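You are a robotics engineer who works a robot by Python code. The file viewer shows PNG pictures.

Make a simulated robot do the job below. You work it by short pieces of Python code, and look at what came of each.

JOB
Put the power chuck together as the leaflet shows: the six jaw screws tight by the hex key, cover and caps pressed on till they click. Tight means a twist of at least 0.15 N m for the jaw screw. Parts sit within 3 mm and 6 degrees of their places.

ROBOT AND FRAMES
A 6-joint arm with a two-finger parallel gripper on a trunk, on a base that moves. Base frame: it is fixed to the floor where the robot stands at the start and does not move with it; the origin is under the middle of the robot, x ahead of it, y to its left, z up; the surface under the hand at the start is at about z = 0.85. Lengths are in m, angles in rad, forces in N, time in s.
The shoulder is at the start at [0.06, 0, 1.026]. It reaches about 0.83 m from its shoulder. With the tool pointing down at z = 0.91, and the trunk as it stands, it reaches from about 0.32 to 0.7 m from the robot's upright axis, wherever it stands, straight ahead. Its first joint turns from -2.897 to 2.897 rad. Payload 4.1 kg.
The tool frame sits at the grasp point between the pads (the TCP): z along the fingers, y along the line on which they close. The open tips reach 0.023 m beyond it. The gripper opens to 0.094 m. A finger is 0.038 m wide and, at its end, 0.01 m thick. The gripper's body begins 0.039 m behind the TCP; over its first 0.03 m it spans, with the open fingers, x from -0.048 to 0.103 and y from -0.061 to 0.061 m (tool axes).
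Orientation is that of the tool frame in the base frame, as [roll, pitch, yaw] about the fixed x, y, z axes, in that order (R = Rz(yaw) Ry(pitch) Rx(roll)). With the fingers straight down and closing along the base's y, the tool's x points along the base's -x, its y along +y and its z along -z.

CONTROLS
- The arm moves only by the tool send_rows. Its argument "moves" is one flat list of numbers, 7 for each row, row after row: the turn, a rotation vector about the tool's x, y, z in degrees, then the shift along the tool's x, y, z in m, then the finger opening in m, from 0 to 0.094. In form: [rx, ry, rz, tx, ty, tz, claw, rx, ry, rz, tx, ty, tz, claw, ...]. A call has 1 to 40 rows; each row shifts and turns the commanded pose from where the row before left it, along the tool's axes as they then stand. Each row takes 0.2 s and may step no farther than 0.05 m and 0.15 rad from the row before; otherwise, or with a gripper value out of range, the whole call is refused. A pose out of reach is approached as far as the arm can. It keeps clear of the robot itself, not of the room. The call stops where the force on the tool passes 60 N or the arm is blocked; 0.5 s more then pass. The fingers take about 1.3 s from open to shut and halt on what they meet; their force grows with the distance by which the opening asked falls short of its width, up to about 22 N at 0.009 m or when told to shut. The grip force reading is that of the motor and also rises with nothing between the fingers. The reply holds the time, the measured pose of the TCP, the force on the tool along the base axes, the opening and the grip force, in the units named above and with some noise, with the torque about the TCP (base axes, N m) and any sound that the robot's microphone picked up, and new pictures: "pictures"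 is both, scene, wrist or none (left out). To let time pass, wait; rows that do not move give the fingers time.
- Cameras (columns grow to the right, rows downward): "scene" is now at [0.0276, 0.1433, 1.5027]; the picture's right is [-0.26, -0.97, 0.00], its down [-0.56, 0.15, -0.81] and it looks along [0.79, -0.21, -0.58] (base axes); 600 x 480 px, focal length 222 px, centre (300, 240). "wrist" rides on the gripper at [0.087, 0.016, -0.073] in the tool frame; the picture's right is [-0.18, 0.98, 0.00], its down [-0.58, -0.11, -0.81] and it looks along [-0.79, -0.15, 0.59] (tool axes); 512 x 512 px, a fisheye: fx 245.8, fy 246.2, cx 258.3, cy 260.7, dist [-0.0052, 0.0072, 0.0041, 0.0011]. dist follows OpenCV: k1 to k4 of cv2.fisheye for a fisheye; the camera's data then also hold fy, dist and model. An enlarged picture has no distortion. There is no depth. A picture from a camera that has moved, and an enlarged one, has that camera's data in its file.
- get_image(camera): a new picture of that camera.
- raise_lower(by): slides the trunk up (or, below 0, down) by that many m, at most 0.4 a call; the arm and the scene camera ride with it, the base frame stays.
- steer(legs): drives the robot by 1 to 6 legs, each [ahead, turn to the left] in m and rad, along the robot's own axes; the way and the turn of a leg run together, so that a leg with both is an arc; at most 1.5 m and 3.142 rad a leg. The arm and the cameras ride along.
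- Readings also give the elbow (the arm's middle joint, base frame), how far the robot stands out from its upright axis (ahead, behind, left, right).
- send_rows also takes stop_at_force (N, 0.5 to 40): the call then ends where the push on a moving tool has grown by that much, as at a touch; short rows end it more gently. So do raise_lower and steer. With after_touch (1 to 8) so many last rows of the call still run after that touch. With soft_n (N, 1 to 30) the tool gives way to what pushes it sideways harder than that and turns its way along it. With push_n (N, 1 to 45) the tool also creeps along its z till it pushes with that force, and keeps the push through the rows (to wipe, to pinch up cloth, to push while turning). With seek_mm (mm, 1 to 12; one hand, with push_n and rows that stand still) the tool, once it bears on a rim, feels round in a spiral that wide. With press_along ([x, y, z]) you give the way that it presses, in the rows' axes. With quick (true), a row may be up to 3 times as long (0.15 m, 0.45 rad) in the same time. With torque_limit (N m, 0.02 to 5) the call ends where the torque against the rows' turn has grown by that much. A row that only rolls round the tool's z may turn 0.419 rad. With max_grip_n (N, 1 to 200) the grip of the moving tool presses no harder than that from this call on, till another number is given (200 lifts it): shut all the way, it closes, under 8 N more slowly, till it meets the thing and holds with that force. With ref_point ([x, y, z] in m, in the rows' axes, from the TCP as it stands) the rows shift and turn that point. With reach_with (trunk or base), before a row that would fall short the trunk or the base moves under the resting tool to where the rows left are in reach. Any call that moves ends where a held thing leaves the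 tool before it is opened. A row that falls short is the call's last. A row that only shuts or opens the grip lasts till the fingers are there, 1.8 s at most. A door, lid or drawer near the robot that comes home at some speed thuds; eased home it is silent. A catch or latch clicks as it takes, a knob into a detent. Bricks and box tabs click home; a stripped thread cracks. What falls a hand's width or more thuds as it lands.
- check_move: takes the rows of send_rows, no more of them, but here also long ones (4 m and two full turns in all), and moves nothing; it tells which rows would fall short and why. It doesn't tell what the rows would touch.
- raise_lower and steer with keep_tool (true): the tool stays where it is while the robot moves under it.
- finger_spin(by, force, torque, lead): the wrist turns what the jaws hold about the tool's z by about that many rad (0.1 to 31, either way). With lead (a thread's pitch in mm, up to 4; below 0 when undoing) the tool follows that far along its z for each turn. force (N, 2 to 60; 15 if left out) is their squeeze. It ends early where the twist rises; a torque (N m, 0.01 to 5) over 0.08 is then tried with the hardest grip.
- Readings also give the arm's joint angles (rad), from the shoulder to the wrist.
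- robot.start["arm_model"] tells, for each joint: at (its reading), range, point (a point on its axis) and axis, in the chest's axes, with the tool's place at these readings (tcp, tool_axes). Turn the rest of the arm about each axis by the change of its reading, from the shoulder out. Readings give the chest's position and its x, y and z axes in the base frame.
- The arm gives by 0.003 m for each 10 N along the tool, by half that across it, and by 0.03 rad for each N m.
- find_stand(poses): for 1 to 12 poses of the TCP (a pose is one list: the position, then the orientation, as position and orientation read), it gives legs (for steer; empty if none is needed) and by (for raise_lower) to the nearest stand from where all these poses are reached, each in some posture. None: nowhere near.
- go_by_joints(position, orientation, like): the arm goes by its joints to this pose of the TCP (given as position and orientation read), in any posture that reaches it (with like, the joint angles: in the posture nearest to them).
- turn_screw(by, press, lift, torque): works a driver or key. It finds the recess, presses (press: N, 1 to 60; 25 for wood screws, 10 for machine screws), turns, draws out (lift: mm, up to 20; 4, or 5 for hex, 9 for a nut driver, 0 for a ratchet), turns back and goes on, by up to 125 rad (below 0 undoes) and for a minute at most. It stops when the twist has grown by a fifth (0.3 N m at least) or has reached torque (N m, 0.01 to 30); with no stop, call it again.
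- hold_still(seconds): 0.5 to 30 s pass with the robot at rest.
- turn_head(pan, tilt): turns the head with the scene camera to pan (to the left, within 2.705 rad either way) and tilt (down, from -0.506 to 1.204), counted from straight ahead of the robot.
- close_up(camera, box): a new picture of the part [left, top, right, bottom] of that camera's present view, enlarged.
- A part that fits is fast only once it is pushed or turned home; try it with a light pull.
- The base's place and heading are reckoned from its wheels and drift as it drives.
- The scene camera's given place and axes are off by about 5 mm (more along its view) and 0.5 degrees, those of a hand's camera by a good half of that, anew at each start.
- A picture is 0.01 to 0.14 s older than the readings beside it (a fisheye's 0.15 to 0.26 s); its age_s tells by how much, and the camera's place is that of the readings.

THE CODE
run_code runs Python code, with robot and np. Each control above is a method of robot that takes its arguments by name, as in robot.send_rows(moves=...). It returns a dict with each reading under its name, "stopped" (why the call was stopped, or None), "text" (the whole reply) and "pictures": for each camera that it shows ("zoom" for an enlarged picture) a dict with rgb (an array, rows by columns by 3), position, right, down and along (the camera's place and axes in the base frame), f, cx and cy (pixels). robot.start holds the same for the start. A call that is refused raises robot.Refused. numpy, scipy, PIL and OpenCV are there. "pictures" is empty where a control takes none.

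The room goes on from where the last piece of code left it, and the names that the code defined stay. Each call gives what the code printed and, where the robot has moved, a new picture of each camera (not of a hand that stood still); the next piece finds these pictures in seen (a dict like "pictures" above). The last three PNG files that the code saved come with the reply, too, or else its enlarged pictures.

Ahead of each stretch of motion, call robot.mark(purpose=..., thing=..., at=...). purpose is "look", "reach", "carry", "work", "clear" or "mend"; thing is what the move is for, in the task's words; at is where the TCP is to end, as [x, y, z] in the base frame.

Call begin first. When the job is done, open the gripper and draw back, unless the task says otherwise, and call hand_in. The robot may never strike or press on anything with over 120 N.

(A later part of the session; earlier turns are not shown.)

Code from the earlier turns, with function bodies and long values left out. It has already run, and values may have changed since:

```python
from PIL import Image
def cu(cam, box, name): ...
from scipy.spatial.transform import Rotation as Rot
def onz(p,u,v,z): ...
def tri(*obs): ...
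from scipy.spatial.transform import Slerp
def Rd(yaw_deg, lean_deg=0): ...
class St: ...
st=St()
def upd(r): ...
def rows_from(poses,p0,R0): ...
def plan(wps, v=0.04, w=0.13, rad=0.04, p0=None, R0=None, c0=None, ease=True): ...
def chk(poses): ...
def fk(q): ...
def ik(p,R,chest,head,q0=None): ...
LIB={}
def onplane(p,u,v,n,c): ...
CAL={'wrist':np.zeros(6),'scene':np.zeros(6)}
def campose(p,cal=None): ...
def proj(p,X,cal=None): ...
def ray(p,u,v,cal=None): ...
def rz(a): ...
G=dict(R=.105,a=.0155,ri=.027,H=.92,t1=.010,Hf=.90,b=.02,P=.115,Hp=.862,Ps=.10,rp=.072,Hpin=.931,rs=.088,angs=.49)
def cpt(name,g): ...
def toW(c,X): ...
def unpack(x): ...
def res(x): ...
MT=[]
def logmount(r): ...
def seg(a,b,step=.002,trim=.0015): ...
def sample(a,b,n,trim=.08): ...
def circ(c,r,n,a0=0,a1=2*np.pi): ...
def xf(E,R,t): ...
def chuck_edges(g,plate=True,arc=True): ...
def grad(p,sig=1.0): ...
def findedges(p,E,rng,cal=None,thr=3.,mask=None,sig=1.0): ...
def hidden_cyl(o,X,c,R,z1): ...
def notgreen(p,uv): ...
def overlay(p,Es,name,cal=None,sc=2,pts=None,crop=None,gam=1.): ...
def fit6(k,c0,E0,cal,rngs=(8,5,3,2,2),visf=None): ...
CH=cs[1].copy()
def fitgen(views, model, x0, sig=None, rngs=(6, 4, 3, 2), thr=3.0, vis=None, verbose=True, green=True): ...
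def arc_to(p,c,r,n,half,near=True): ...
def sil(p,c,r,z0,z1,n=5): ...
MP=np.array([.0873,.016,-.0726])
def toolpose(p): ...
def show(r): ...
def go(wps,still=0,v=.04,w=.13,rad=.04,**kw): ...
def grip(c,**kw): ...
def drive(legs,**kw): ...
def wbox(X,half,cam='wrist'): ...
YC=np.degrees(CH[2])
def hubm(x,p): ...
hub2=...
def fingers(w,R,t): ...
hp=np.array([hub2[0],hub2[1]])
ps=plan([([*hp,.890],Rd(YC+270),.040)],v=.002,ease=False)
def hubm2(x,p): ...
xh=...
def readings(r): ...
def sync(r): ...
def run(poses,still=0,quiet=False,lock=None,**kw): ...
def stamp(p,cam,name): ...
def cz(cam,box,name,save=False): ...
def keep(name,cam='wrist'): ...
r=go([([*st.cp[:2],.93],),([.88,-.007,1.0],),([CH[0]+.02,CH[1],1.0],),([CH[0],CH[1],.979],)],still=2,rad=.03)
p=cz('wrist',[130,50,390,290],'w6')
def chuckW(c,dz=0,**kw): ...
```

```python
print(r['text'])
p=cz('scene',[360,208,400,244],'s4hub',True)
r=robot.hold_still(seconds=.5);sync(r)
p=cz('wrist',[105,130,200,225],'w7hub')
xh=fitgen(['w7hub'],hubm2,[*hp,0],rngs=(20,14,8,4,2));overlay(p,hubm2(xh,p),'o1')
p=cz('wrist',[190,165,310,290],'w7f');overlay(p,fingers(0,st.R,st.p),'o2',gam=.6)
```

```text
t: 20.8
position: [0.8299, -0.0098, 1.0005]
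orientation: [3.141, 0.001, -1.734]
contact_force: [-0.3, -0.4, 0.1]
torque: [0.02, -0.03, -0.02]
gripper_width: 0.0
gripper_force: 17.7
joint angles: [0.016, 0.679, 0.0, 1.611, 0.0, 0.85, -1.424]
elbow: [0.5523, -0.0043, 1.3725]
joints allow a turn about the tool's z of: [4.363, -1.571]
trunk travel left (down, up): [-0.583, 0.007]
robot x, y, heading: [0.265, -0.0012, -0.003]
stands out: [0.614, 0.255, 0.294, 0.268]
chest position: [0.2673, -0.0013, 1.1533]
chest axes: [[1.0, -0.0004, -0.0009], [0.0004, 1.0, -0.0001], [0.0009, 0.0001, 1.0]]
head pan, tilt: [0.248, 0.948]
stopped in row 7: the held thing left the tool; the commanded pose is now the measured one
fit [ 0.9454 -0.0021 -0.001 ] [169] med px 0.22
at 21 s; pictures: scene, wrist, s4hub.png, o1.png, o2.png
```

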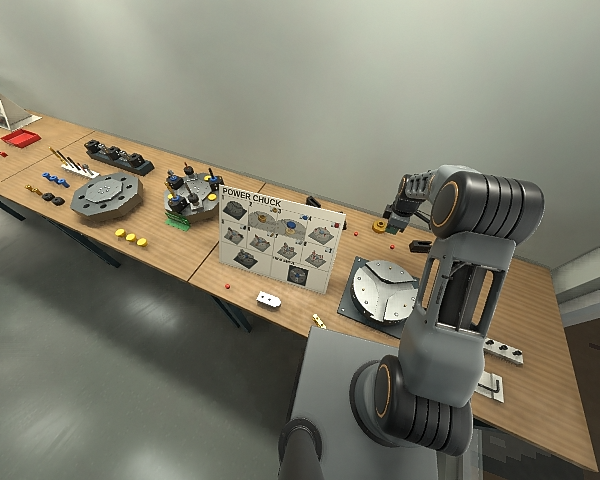

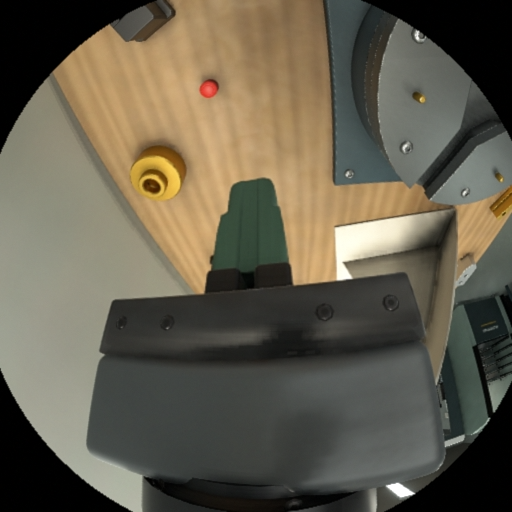

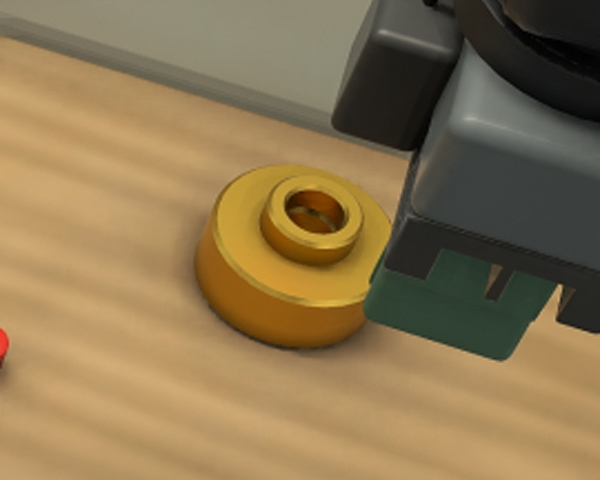

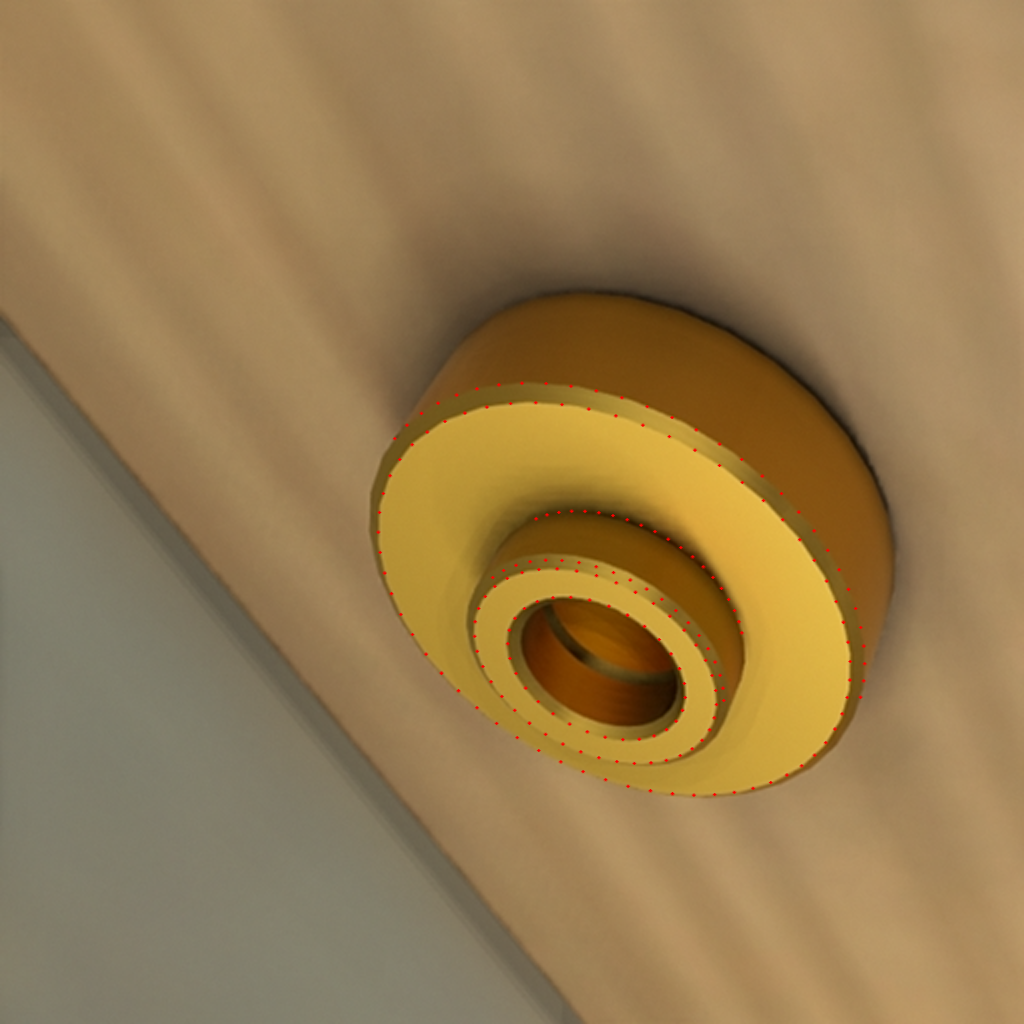

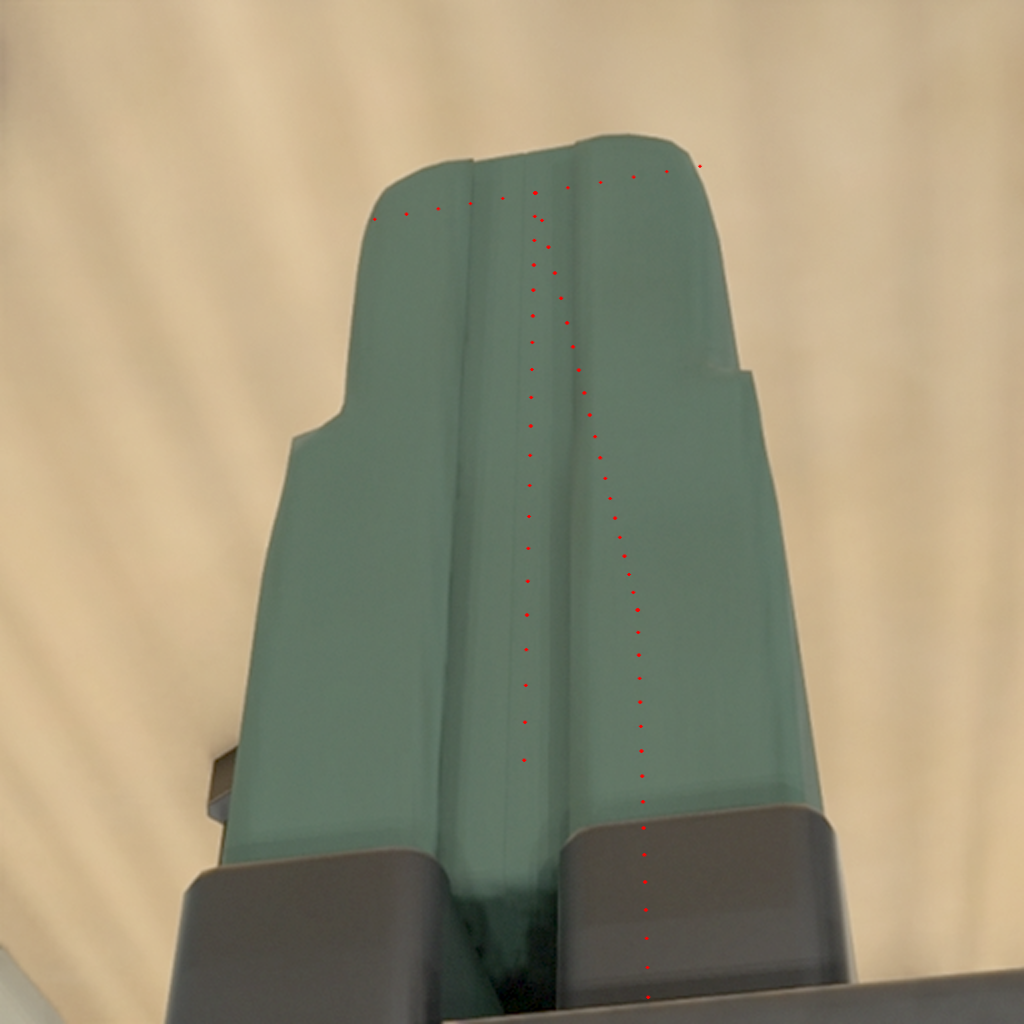

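```python
hp=np.array([.9460,-.0026])
robot.mark(purpose='mend',thing='brass hub',at=[*hp,.8975])
r=go([([.93,hp[1],.96],Rd(YC+270),.042),([*hp,.925],None,.042),([*hp,.8975],None,.042)],v=.03,rad=.02,still=1)
p=cz('wrist',wbox([*hp,.875],62),'w8');xh=fitgen(['w8'],hubm2,[*hp,0],rngs=(14,8,4,2));print('in tool',p['tR'].T@(np.r_[xh[:2],hub2[3]+xh[2]]-p['tp']))
r=grip(0.,still=0,quiet=True);r=grip(0,still=2)
r=go([(st.cp+[0,0,.004],)],v=.001,still=3)
p=cz('wrist',wbox([*hp,.875],62),'w9');xh=fitgen(['w9'],hubm2,[*hp,0.002],rngs=(20,14,8,4,2));print('in tool',p['tR'].T@(np.r_[xh[:2],hub2[3]+xh[2]]-p['tp']));overlay(p,hubm2(xh,p),'o1')
```

```text
t 23.5 p [ 0.9455 -0.0033  0.8973] yaw 260.60 z-axis [-0.0013  0.0013 -1.    ] F [0.5, -0.5, -0.1] T [0.02, -0.02, -0.02] w 0.0416 gf 0.2  
   cam-cmd [-1.5 -2.2 -0.4] tcp-cmd [-0.3 -0.3 -0.4] deg [0.07 0.07 0.01] q [0.003, 1.274, 0.0, 0.812, 0.0, 1.058, -1.412] chest z 1.1535
fit [ 0.9444 -0.0021  0.0003] [122] med px 0.21
in tool [-0.0009  0.0013  0.0239]
t 25.2 p [ 0.9455 -0.0033  0.8973] yaw 260.60 z-axis [-0.0015  0.0011 -1.    ] F [0.1, -0.4, 0.5] T [0.06, 0.02, 0.05] w 0.0301 gf 22.1  
   > mean force: [-0.76, 0.39, 0.65]
   cam-cmd [-1.  -1.3 -0.4] tcp-cmd [ 0.2  0.6 -0.4] deg [0.04 0.06 0.01] q [0.003, 1.274, 0.0, 0.812, -0.002, 1.058, -1.41] chest z 1.1535
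t 27.3 p [ 0.9455 -0.0033  0.9013] yaw 260.64 z-axis [-0.0014 -0.0011 -1.    ] F [0.7, 0.7, -5.3] T [-0.03, 0.01, 0.01] w 0.0301 gf 22.2  
   > mean force: [0.13, 0.36, -4.79]
   cam-cmd [ 0.6 -0.9 -2.3] tcp-cmd [ 0.5 -0.2 -2.1] deg [-0.09  0.06  0.04] q [0.003, 1.269, 0.0, 0.815, -0.002, 1.061, -1.41] chest z 1.1528
fit [ 0.9456 -0.0026  0.0038] [117] med px 0.23
in tool [-0.0007  0.      0.0244]
at 27 s; pictures: scene, wrist, o1.png
```

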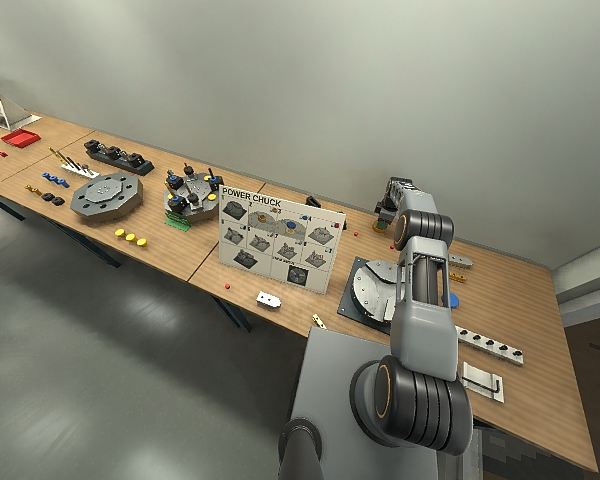

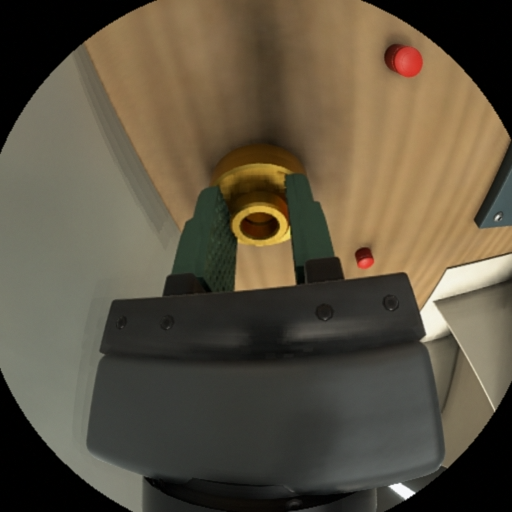

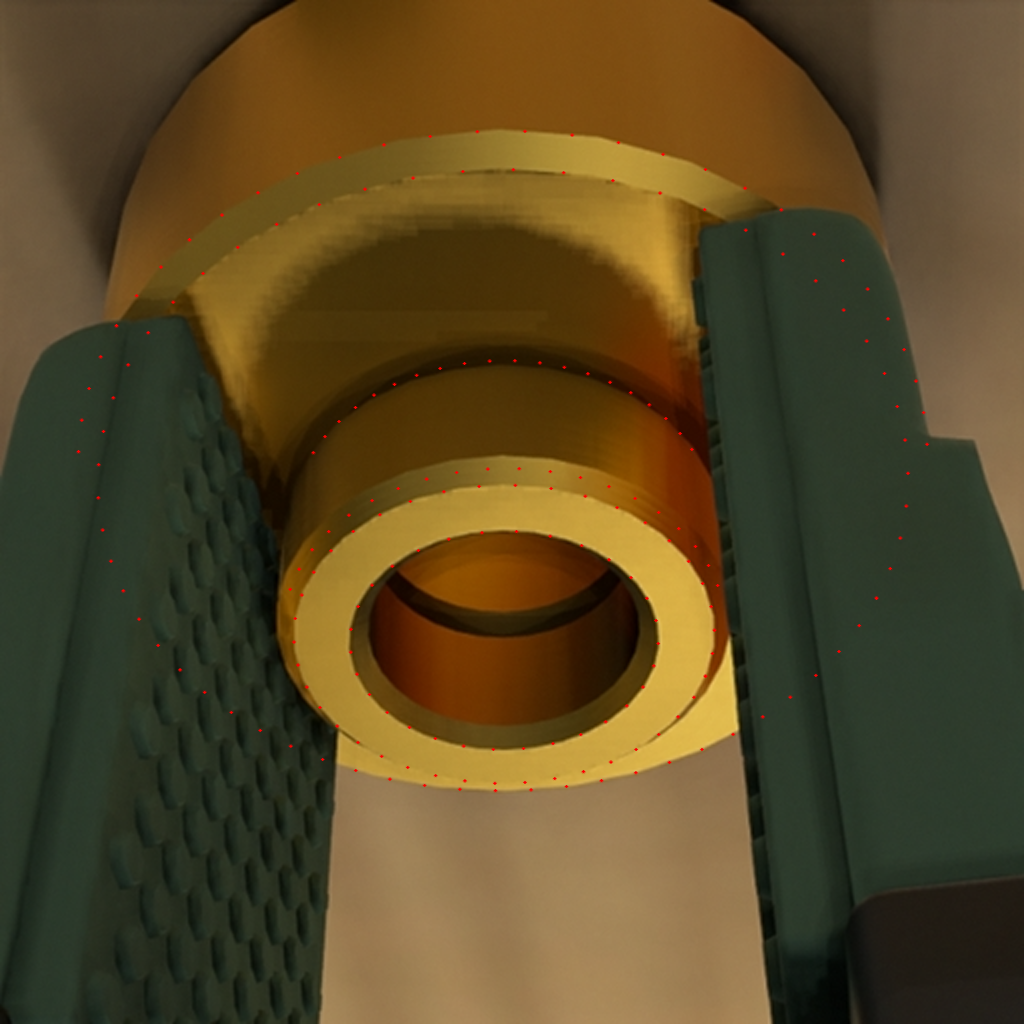

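```python
def hubtool(name):
    c=st.p+st.R@np.array([-.0007,0,.0244]);p=cz('wrist',wbox(c,62),name);xh=fitgen([name],hubm2,[c[0],c[1],c[2]-hub2[3]],rngs=(20,14,8,4,2),verbose=False);t=p['tR'].T@(np.r_[xh[:2],hub2[3]+xh[2]]-p['tp']);print('hub in tool',np.round(t*1e3,2));return t
hubtool('w9')
r=robot.hold_still(seconds=2);readings(r);show(r)
hubtool('w9')
```

```text
hub in tool [-0.66  0.04 24.35]
t 29.3 p [ 0.9455 -0.0033  0.9013] yaw 260.63 z-axis [-0.0014 -0.0011 -1.    ] F [-0.9, 0.4, -5.3] T [0.0, -0.01, -0.01] w 0.0301 gf 22.1  
   > mean force: [-0.11, -0.3, -4.78]
hub in tool [-0.67  0.04 24.35]
at 29 s; pictures: scene, wrist, 125_zoom.png, 129_zoom.png
```

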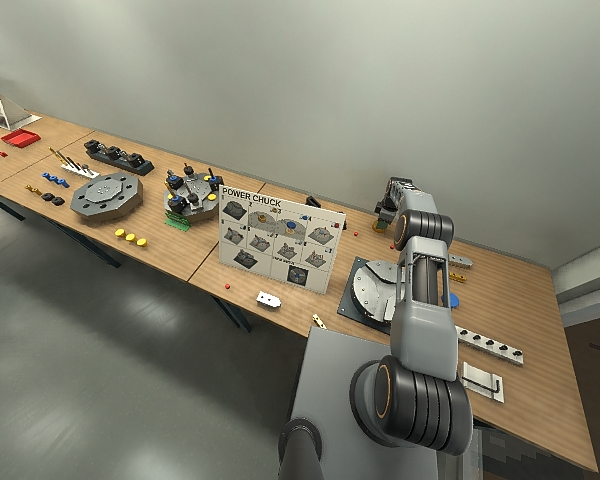

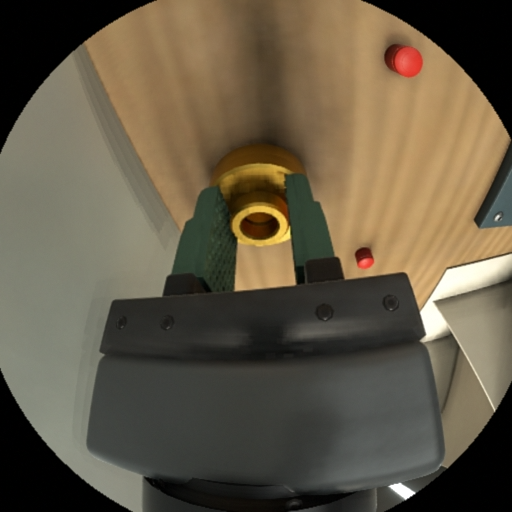

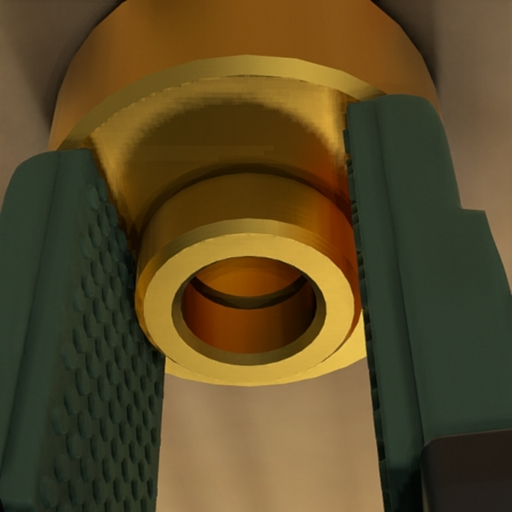

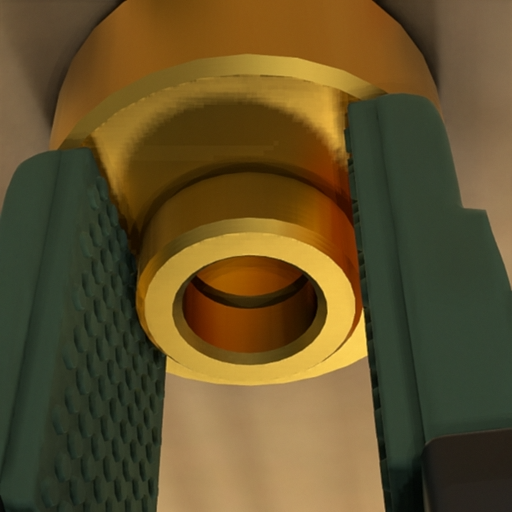

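```python
def plan(wps,v=0.04,w=0.13,rad=0.04,p0=None,R0=None,c0=None,ease=True,ramp=2):
    P=[st.cp if p0 is None else np.array(p0,float)];Rs=[st.cR if R0 is None else R0];C=[st.claw if c0 is None else c0]
    for wp in wps:
        P.append(np.array(wp[0],float));Rs.append(wp[1] if len(wp)>1 and wp[1] is not None else Rs[-1]);C.append(wp[2] if len(wp)>2 and wp[2] is not None else C[-1])
    n=len(P)-1
    L=[np.linalg.norm(P[i+1]-P[i]) for i in range(n)]
    A=[Rot.from_matrix(Rs[i].T@Rs[i+1]).magnitude() for i in range(n)]
    T=np.r_[0,np.cumsum([max(L[i]/v,A[i]/w,1e-3) for i in range(n)])]
    sl=Slerp(T,Rot.from_matrix(np.array(Rs)))
    def lin(t): return np.array([np.interp(t,T,np.array(P)[:,k]) for k in range(3)])
    def pos(t):
        for i in range(1,n):
            a=min(.5*(T[i]-T[i-1]),rad/max(L[i-1],1e-6)*(T[i]-T[i-1]));b=min(.5*(T[i+1]-T[i]),rad/max(L[i],1e-6)*(T[i+1]-T[i]))
            if T[i]-a<t<T[i]+b:
                s=(t-T[i]+a)/(a+b); return (1-s)**2*lin(T[i]-a)+2*s*(1-s)*P[i]+s*s*lin(T[i]+b)
        return lin(t)
    N=max(1,int(np.ceil(T[-1]-1e-6)))
    while True:
        i=np.arange(N);sp=np.minimum(1,np.minimum(i+1,N-i)/(ramp+1)) if ease else np.ones(N)
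        if sp.sum()<T[-1]-1e-6: N+=1;continue
        ts=np.minimum(np.cumsum(sp)/sp.sum()*T[-1],T[-1])
        poses=[(pos(t),sl(t).as_matrix(),np.interp(t,T,C)) for t in ts]
        m=np.array(rows_from(poses,P[0],Rs[0])).reshape(-1,7)
        if np.linalg.norm(m[:,3:6],axis=1).max()<0.0495 and np.linalg.norm(m[:,:3],axis=1).max()<8.5: return poses
        N+=1
def go(wps,still=0,v=.04,w=.13,rad=.04,ramp=2,**kw): return run(plan(wps,v=v,w=w,rad=rad,ramp=ramp),still=still,**kw)
robot.mark(purpose='carry',thing='brass hub',at=[CH[0],CH[1],.943])
ps=plan([([.92,-.004,.925],),([.80,-.011,.992],),([CH[0]+.02,CH[1],.992],),([CH[0],CH[1],.979],)],v=.014,rad=.03,ramp=6);print(len(ps))
r=run(ps,still=2)
p=cz('wrist',[130,50,390,290],'w6');keep('W6');t=hubtool('w9')
def chuckfit(views,c0,rngs=(8,5,3,2),extra=None,E0=None,sig=(.01,.01,.03,.01)):
    E0=chuck_edges(G) if E0 is None else E0
    def mdl(x,p): return xf(E0,rz(x[2]),np.r_[x[:2],x[3]])
    def vis(x,p,E):
        o=campose(p)[0];m=~hidden_cyl(o,E[:,:3],x,G['R']+.003,G['H']+x[3]-.004)
        if p['cam']=='wrist':
            d=(E[:,:3]-o)@p['tR'];m&=(-d[:,0]/d[:,2]<1.55)&(d[:,2]>0)
        return m if extra is None else m&extra(x,p,E)
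    return fitgen(views,mdl,np.r_[c0[:3],c0[3] if len(c0)>3 else 0],sig=sig,rngs=rngs,vis=vis)
hc=st.p+st.R@t
c=chuckfit(['w6'],CH,extra=lambda x,p,E:~hidden_cyl(campose(p)[0],E[:,:3],hc,.032,hc[2]+.003));print('chuck-hub',c[:2]-hc[:2])
overlay(p,[chuckW(c,c[3])],'o1')
```

```text
31
t 36.0 p [ 0.637  -0.02    0.9794] yaw 260.73 z-axis [-0.0022 -0.0004 -1.    ] F [0.5, -1.0, -5.1] T [0.01, 0.02, 0.0] w 0.0301 gf 21.8  
   > mean force: [-0.33, -0.26, -4.72]
   cam-cmd [ 1.2 -0.2  1.2] tcp-cmd [0.5 0.8 0.3] deg [-0.05  0.1   0.14] q [0.058, 0.3, 0.0, 2.37, -0.003, 0.475, -1.464] chest z 1.1528
hub in tool [-0.67  0.03 24.35]
fit [ 0.6355 -0.0198 -0.1628 -0.0001] [131] med px 0.27
chuck-hub [-0.0016 -0.0004]
at 36 s; pictures: scene, wrist, o1.png
```

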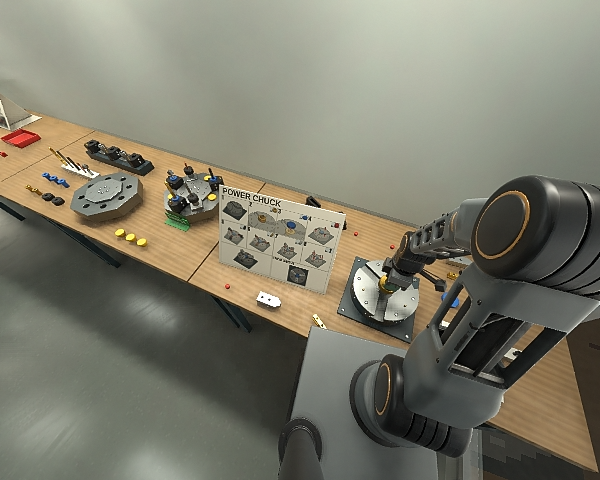

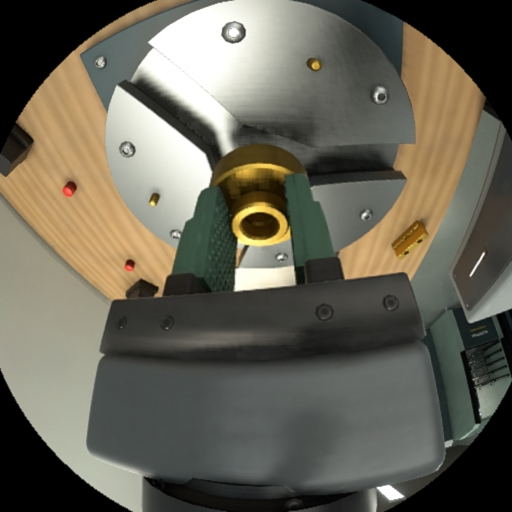

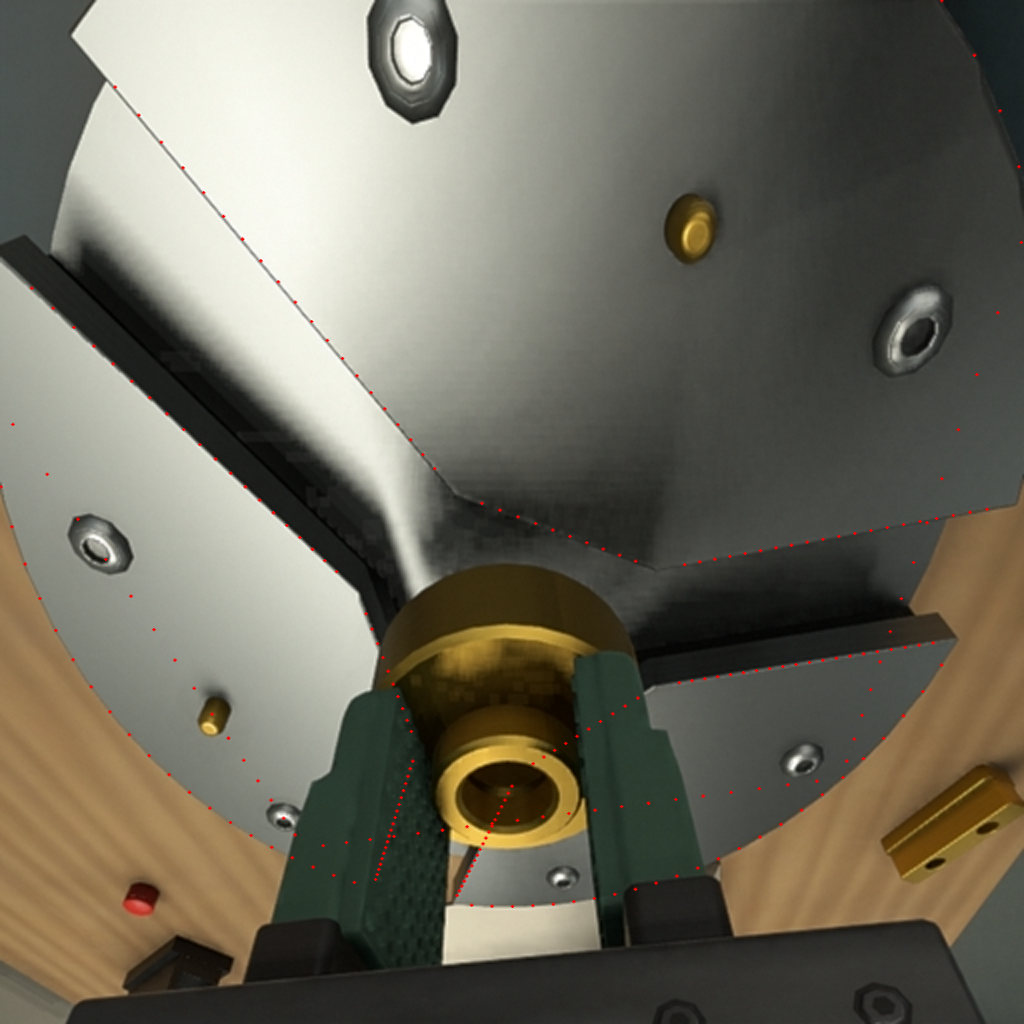

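```python
d=c[:2]-hc[:2];xy=st.cp[:2]+d
CHf=c.copy()
ps=plan([([*xy,.973],Rd(YC+270)),([*xy,.936],)],v=.003,rad=.003,ramp=1)
r=run(ps,stop_at_force=3.5)
t=hubtool('w9')
```

```text
t 37.9 p [ 0.6355 -0.0204  0.966 ] yaw 260.57 z-axis [-0.0028 -0.0009 -1.    ] F [0.2, 0.1, -4.6] T [-0.02, -0.02, -0.03] w 0.0301 gf 21.6 STOP: stopped in row 7: the force on the tool changed by as much as was asked; the commanded pose now lies on the row's line, as far along as the tool got
   cam-cmd [ 1.7  1.2 29.7] tcp-cmd [ 1.   0.3 30.3] deg [-0.05  0.16 -0.02] q [0.058, 0.342, 0.0, 2.374, -0.003, 0.429, -1.463] chest z 1.1528
hub in tool [-0.9  -0.03 24.57]
at 38 s; pictures: scene, wrist, 141_zoom.png
```

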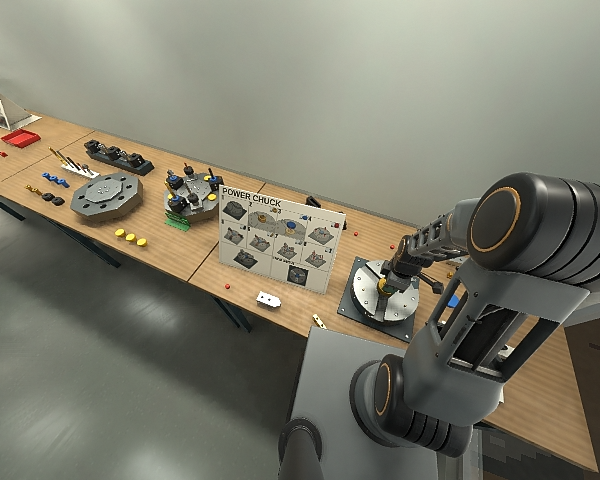

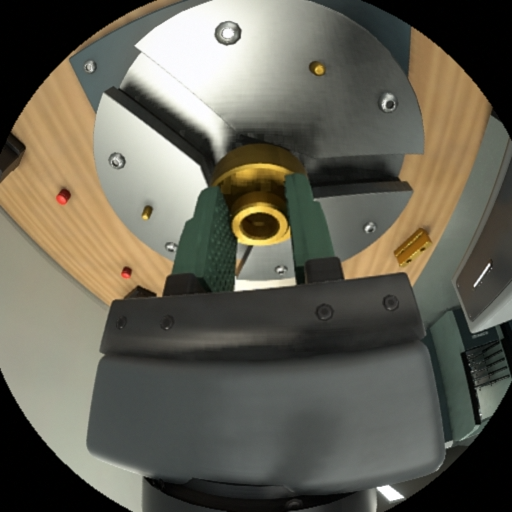

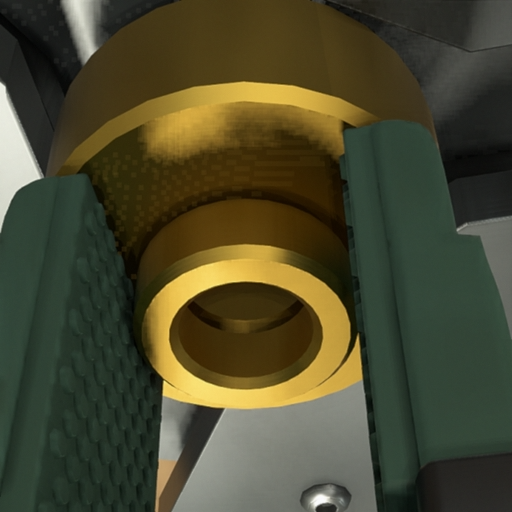

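```python
p=cz('wrist',[130,50,390,290],'w6');cz('wrist',[190,95,330,235],'w6b')
hc=st.p+st.R@t
c=chuckfit(['w6','w6b'],CHf,extra=lambda x,p,E:~hidden_cyl(campose(p)[0],E[:,:3],hc,.032,hc[2]+.003));print('chuck-hub',c[:2]-hc[:2],hc)
def hubm3(x,p):
    E=hubm([x[0],x[1],hub2[2],x[2],hub2[4],x[2]+.011,*hub2[6:8],.015],p)[:160]
    E=np.vstack([E,arc_to(p,[x[0],x[1],x[2]-.023+x[5]],.0295,30,1.1),sil(p,x[:2],.0295,x[2]-.02,x[2]-.002,8)])
    o=np.array(x[:3]);E[:,:3]-=o;return xf(E,Rot.from_rotvec([x[3],x[4],0]).as_matrix(),o)
xh=fitgen(['w6b','w9'],hubm3,[*hc,0,0,.0015],sig=[.01,.01,.01,.1,.1,.003])
overlay(LIB['w6b'],[chuckW(c,c[3]),hubm3(xh,LIB['w6b'])],'o1',gam=.6)
```

```text
fit [ 0.6356 -0.0201 -0.1642 -0.0007] [120, 26] med px 0.34
chuck-hub [ 0.     -0.0005] [ 0.6356 -0.0196  0.9415]
fit [ 0.6355 -0.0198  0.9416 -0.0066  0.0047  0.0005] [101, 120] med px 0.23
at 38 s; pictures: o1.png
```

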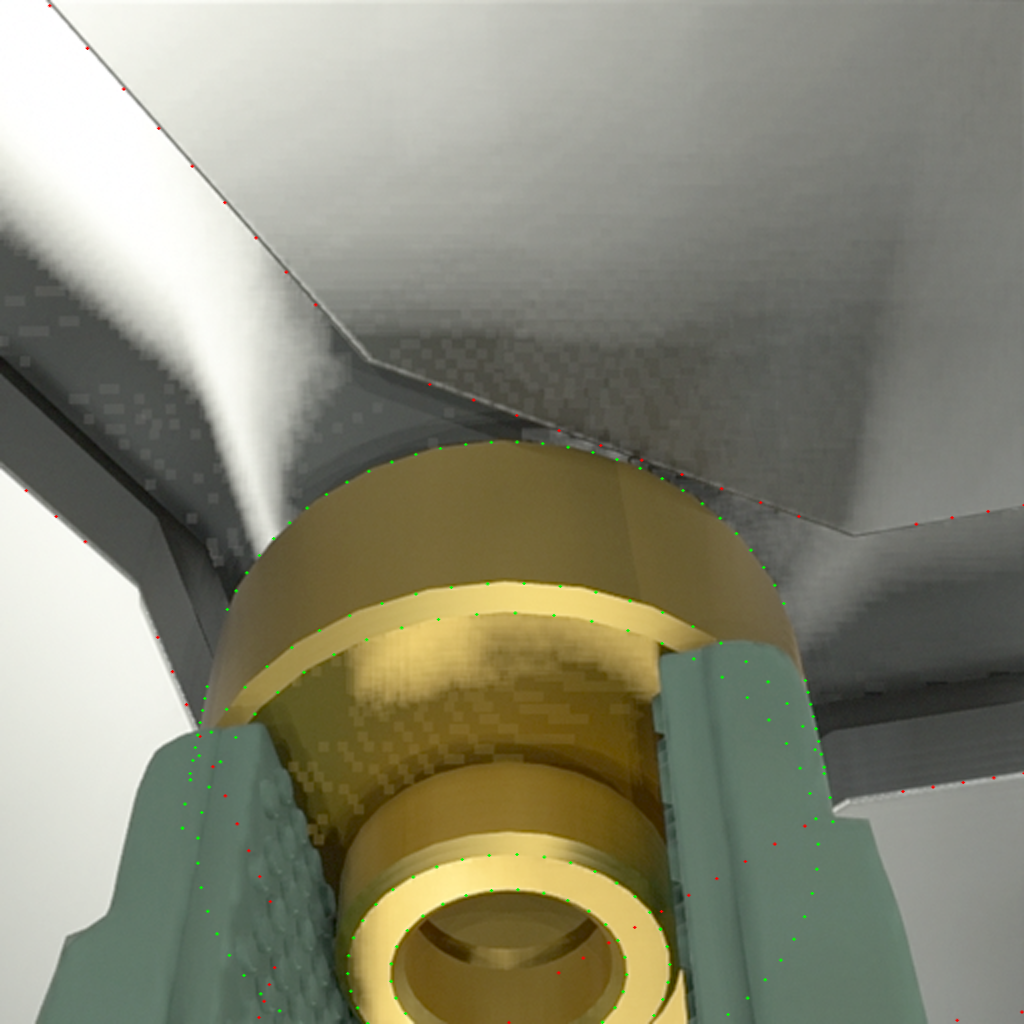

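```python
xy=st.cp[:2]+[.0001,-.00045]
ps=[(np.array([*xy,st.cp[2]+.0005]),st.cR,0.)]+plan([([*xy,.936],)],p0=[*xy,st.cp[2]+.0005],v=.0025,ramp=1)
r=run(ps,stop_at_force=4)
t=hubtool('w9')
```

```text
t 39.1 p [ 0.6355 -0.0206  0.9662] yaw 260.68 z-axis [-0.002  -0.0014 -1.    ] F [0.4, -0.1, -4.4] T [-0.04, 0.01, -0.02] w 0.0301 gf 22.0 STOP: stopped in row 3: the force on the tool changed by as much as was asked; the commanded pose now lies on the row's line, as far along as the tool got
   cam-cmd [-0.2  0.7 30.5] tcp-cmd [ 1.2  1.  30.8] deg [-0.08  0.11  0.09] q [0.059, 0.339, 0.0, 2.374, -0.003, 0.431, -1.464] chest z 1.1528
hub in tool [-0.85 -0.03 24.15]
at 39 s; pictures: scene, wrist, 148_zoom.png
```

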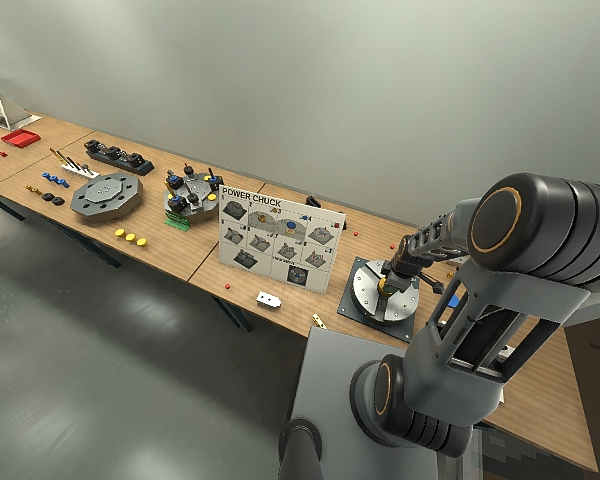

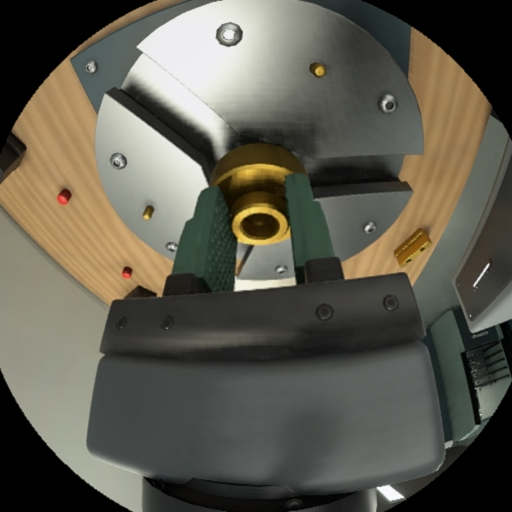

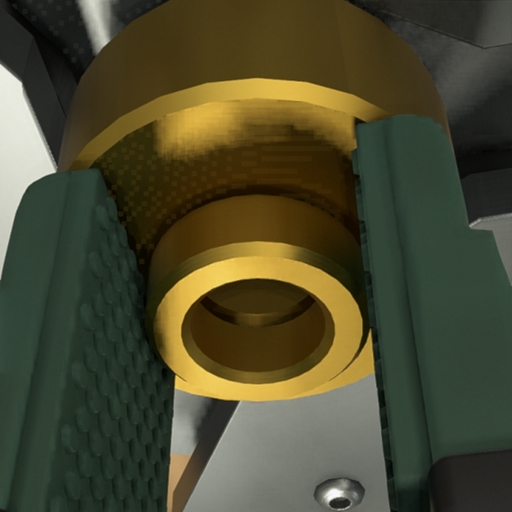

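```python
p=cz('wrist',[130,50,390,290],'w6');cz('wrist',[190,95,330,235],'w6b')
hc=st.p+st.R@t
c=chuckfit(['w6','w6b'],CHf,extra=lambda x,p,E:~hidden_cyl(campose(p)[0],E[:,:3],hc,.032,hc[2]+.003));print('chuck-hub',c[:2]-hc[:2],hc)
xh=fitgen(['w6b','w9'],hubm3,[*hc,0,0,.0005],sig=[.01,.01,.01,.1,.1,.003])
overlay(LIB['w6b'],[chuckW(c,c[3]),hubm3(xh,LIB['w6b'])],'o1',gam=.6)
p=cz('scene',[366,272,406,304],'s5',True)
```

```text
fit [ 0.6356 -0.0195 -0.1619 -0.0013] [123, 25] med px 0.43
chuck-hub [-0.0001  0.0004] [ 0.6356 -0.0198  0.9421]
fit [ 0.6355 -0.0201  0.9418 -0.0249  0.0096  0.0005] [99, 123] med px 0.24
at 39 s; pictures: o1.png, s5.png
```

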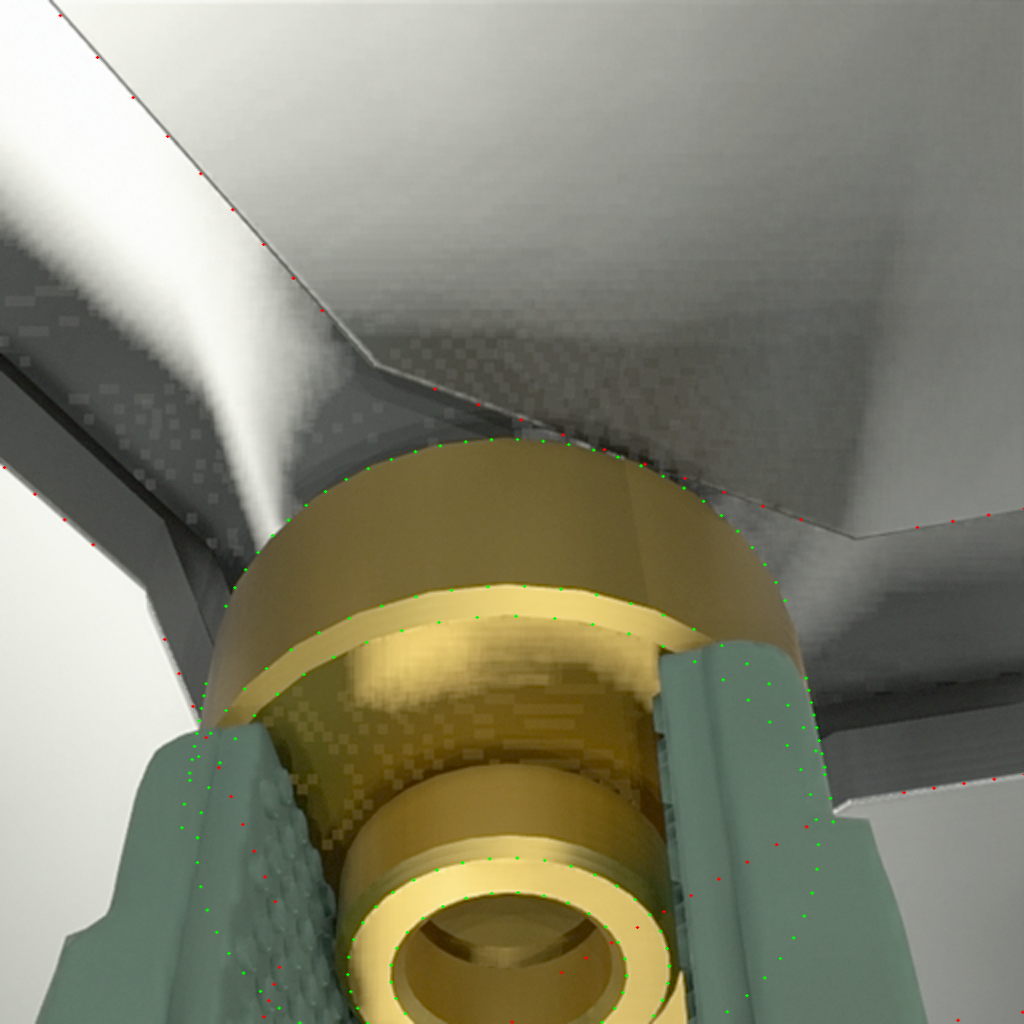

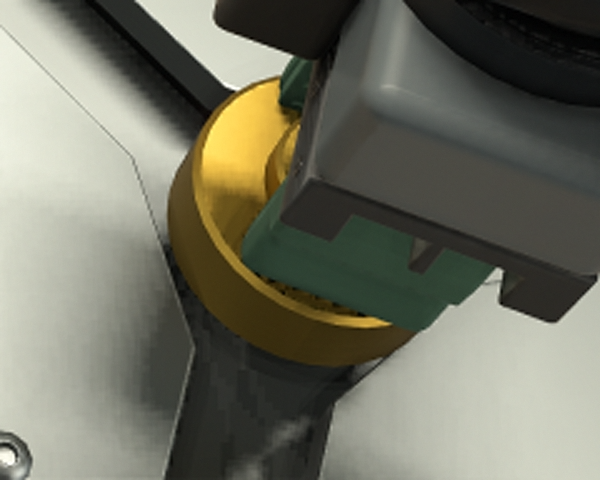

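```python
p1=st.cp+[.0001,.0005,.0003]
r=run([(p1,st.cR,0.)],quiet=True)
robot.mark(purpose='work',thing='brass hub',at=[CH[0],CH[1],.941])
r=run([(st.cp,st.cR,0.)]*3,push_n=6,seek_mm=1.5)
```

```text
t 45.2 p [ 0.6373 -0.0193  0.943 ] yaw 260.64 z-axis [-0.0003 -0.0008 -1.    ] F [0.5, 0.0, -2.9] T [0.01, -0.05, 0.01] w 0.0297 gf 22.2 STOP: stopped in row 3: it sank and bears again, or is held from two sides; the commanded pose is now the measured one
   > mean force: [0.06, 0.13, -2.14]
   > the tool went since the first touch: [0.0014, 0.001, -0.0231]
   cam-cmd [  1.1   0.4 -23.3] tcp-cmd [  2.4   1.3 -23.7] deg [-0.05  0.01  0.05] q [0.058, 0.417, 0.0, 2.367, -0.002, 0.36, -1.463] chest z 1.1527
at 45 s; pictures: scene, wrist
```

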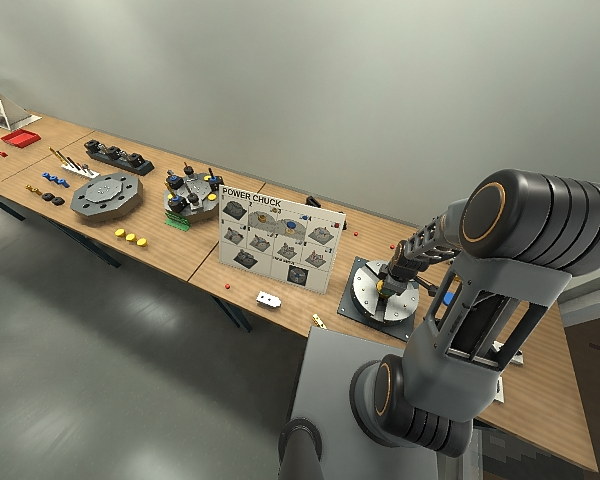

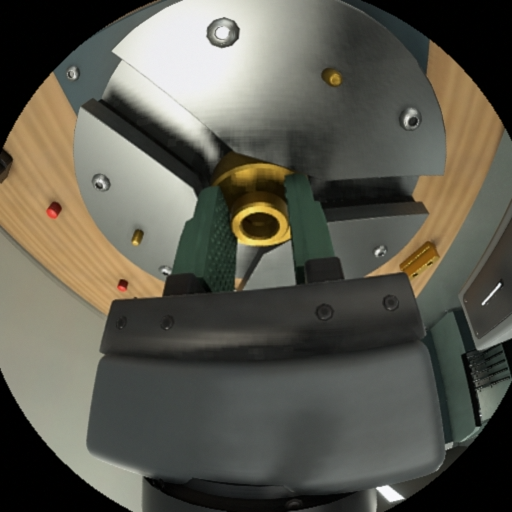

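```python
robot.mark(purpose='clear',thing='brass hub',at=[CH[0],CH[1],.985])
r=run([(st.cp+[0,0,.0007],Rd(YC+270),.036)],quiet=True);r=grip(.036,quiet=True)
r=go([([*st.cp[:2],.985],None,.05)],v=.02,still=2)
p=cz('wrist',[130,30,390,290],'w10');cz('wrist',wbox([*CH[:2],.92],60),'w10b')
c=chuckfit(['w10','w10b'],CHf)
def hubtop(x,p): return hubm([x[0],x[1],hub2[2],x[2],hub2[4],x[2]+.011,*hub2[6:8],.015],p)[:130]
xh=fitgen(['w10b'],hubtop,[c[0],c[1],.917],rngs=(16,10,5,3,2));print('hub top below chuck top',G['H']+c[3]-xh[2])
overlay(LIB['w10b'],[chuckW(c,c[3]),hubtop(xh,LIB['w10b'])],'o1')
cv0=tri((LIB['w2parts'],461,301),(LIB['S3'],450.5,299));print(cv0)
def discm(x,p): return np.vstack([circ([x[0],x[1],x[2]],x[3],48),arc_to(p,[x[0],x[1],.85],x[4],20,1.2)])
cov=fitgen(['w2parts','s3parts'],discm,[*cv0[0][:2],.862,.024,.025]);overlay(LIB['s3parts'],discm(cov,LIB['s3parts']),'o2')
```

```text
t 47.7 p [ 0.6371 -0.0192  0.9855] yaw 260.64 z-axis [ 0.0001 -0.0004 -1.    ] F [-1.0, 0.4, -0.8] T [-0.03, 0.02, -0.03] w 0.0497 gf 0.0  
   > mean force: [-0.43, -0.13, 0.32]
   cam-cmd [-0.8 -0.1  0.9] tcp-cmd [0.1 0.3 1. ] deg [-0.02 -0.    0.05] q [0.054, 0.281, 0.0, 2.372, -0.002, 0.489, -1.461] chest z 1.1528
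fit [ 0.6367 -0.0195 -0.1665 -0.0002] [177, 46] med px 0.35
fit [ 0.6374 -0.0186  0.9188] [129] med px 0.24
hub top below chuck top 0.0007352905193112047
(array([ 0.6819, -0.2577,  0.8588]), [0.00012915282883641443, 0.00012915282883653158])
fit [ 0.6779 -0.2554  0.8653  0.0255  0.0239] [67, 68] med px 0.44
at 48 s; pictures: scene, wrist, o1.png, o2.png
```

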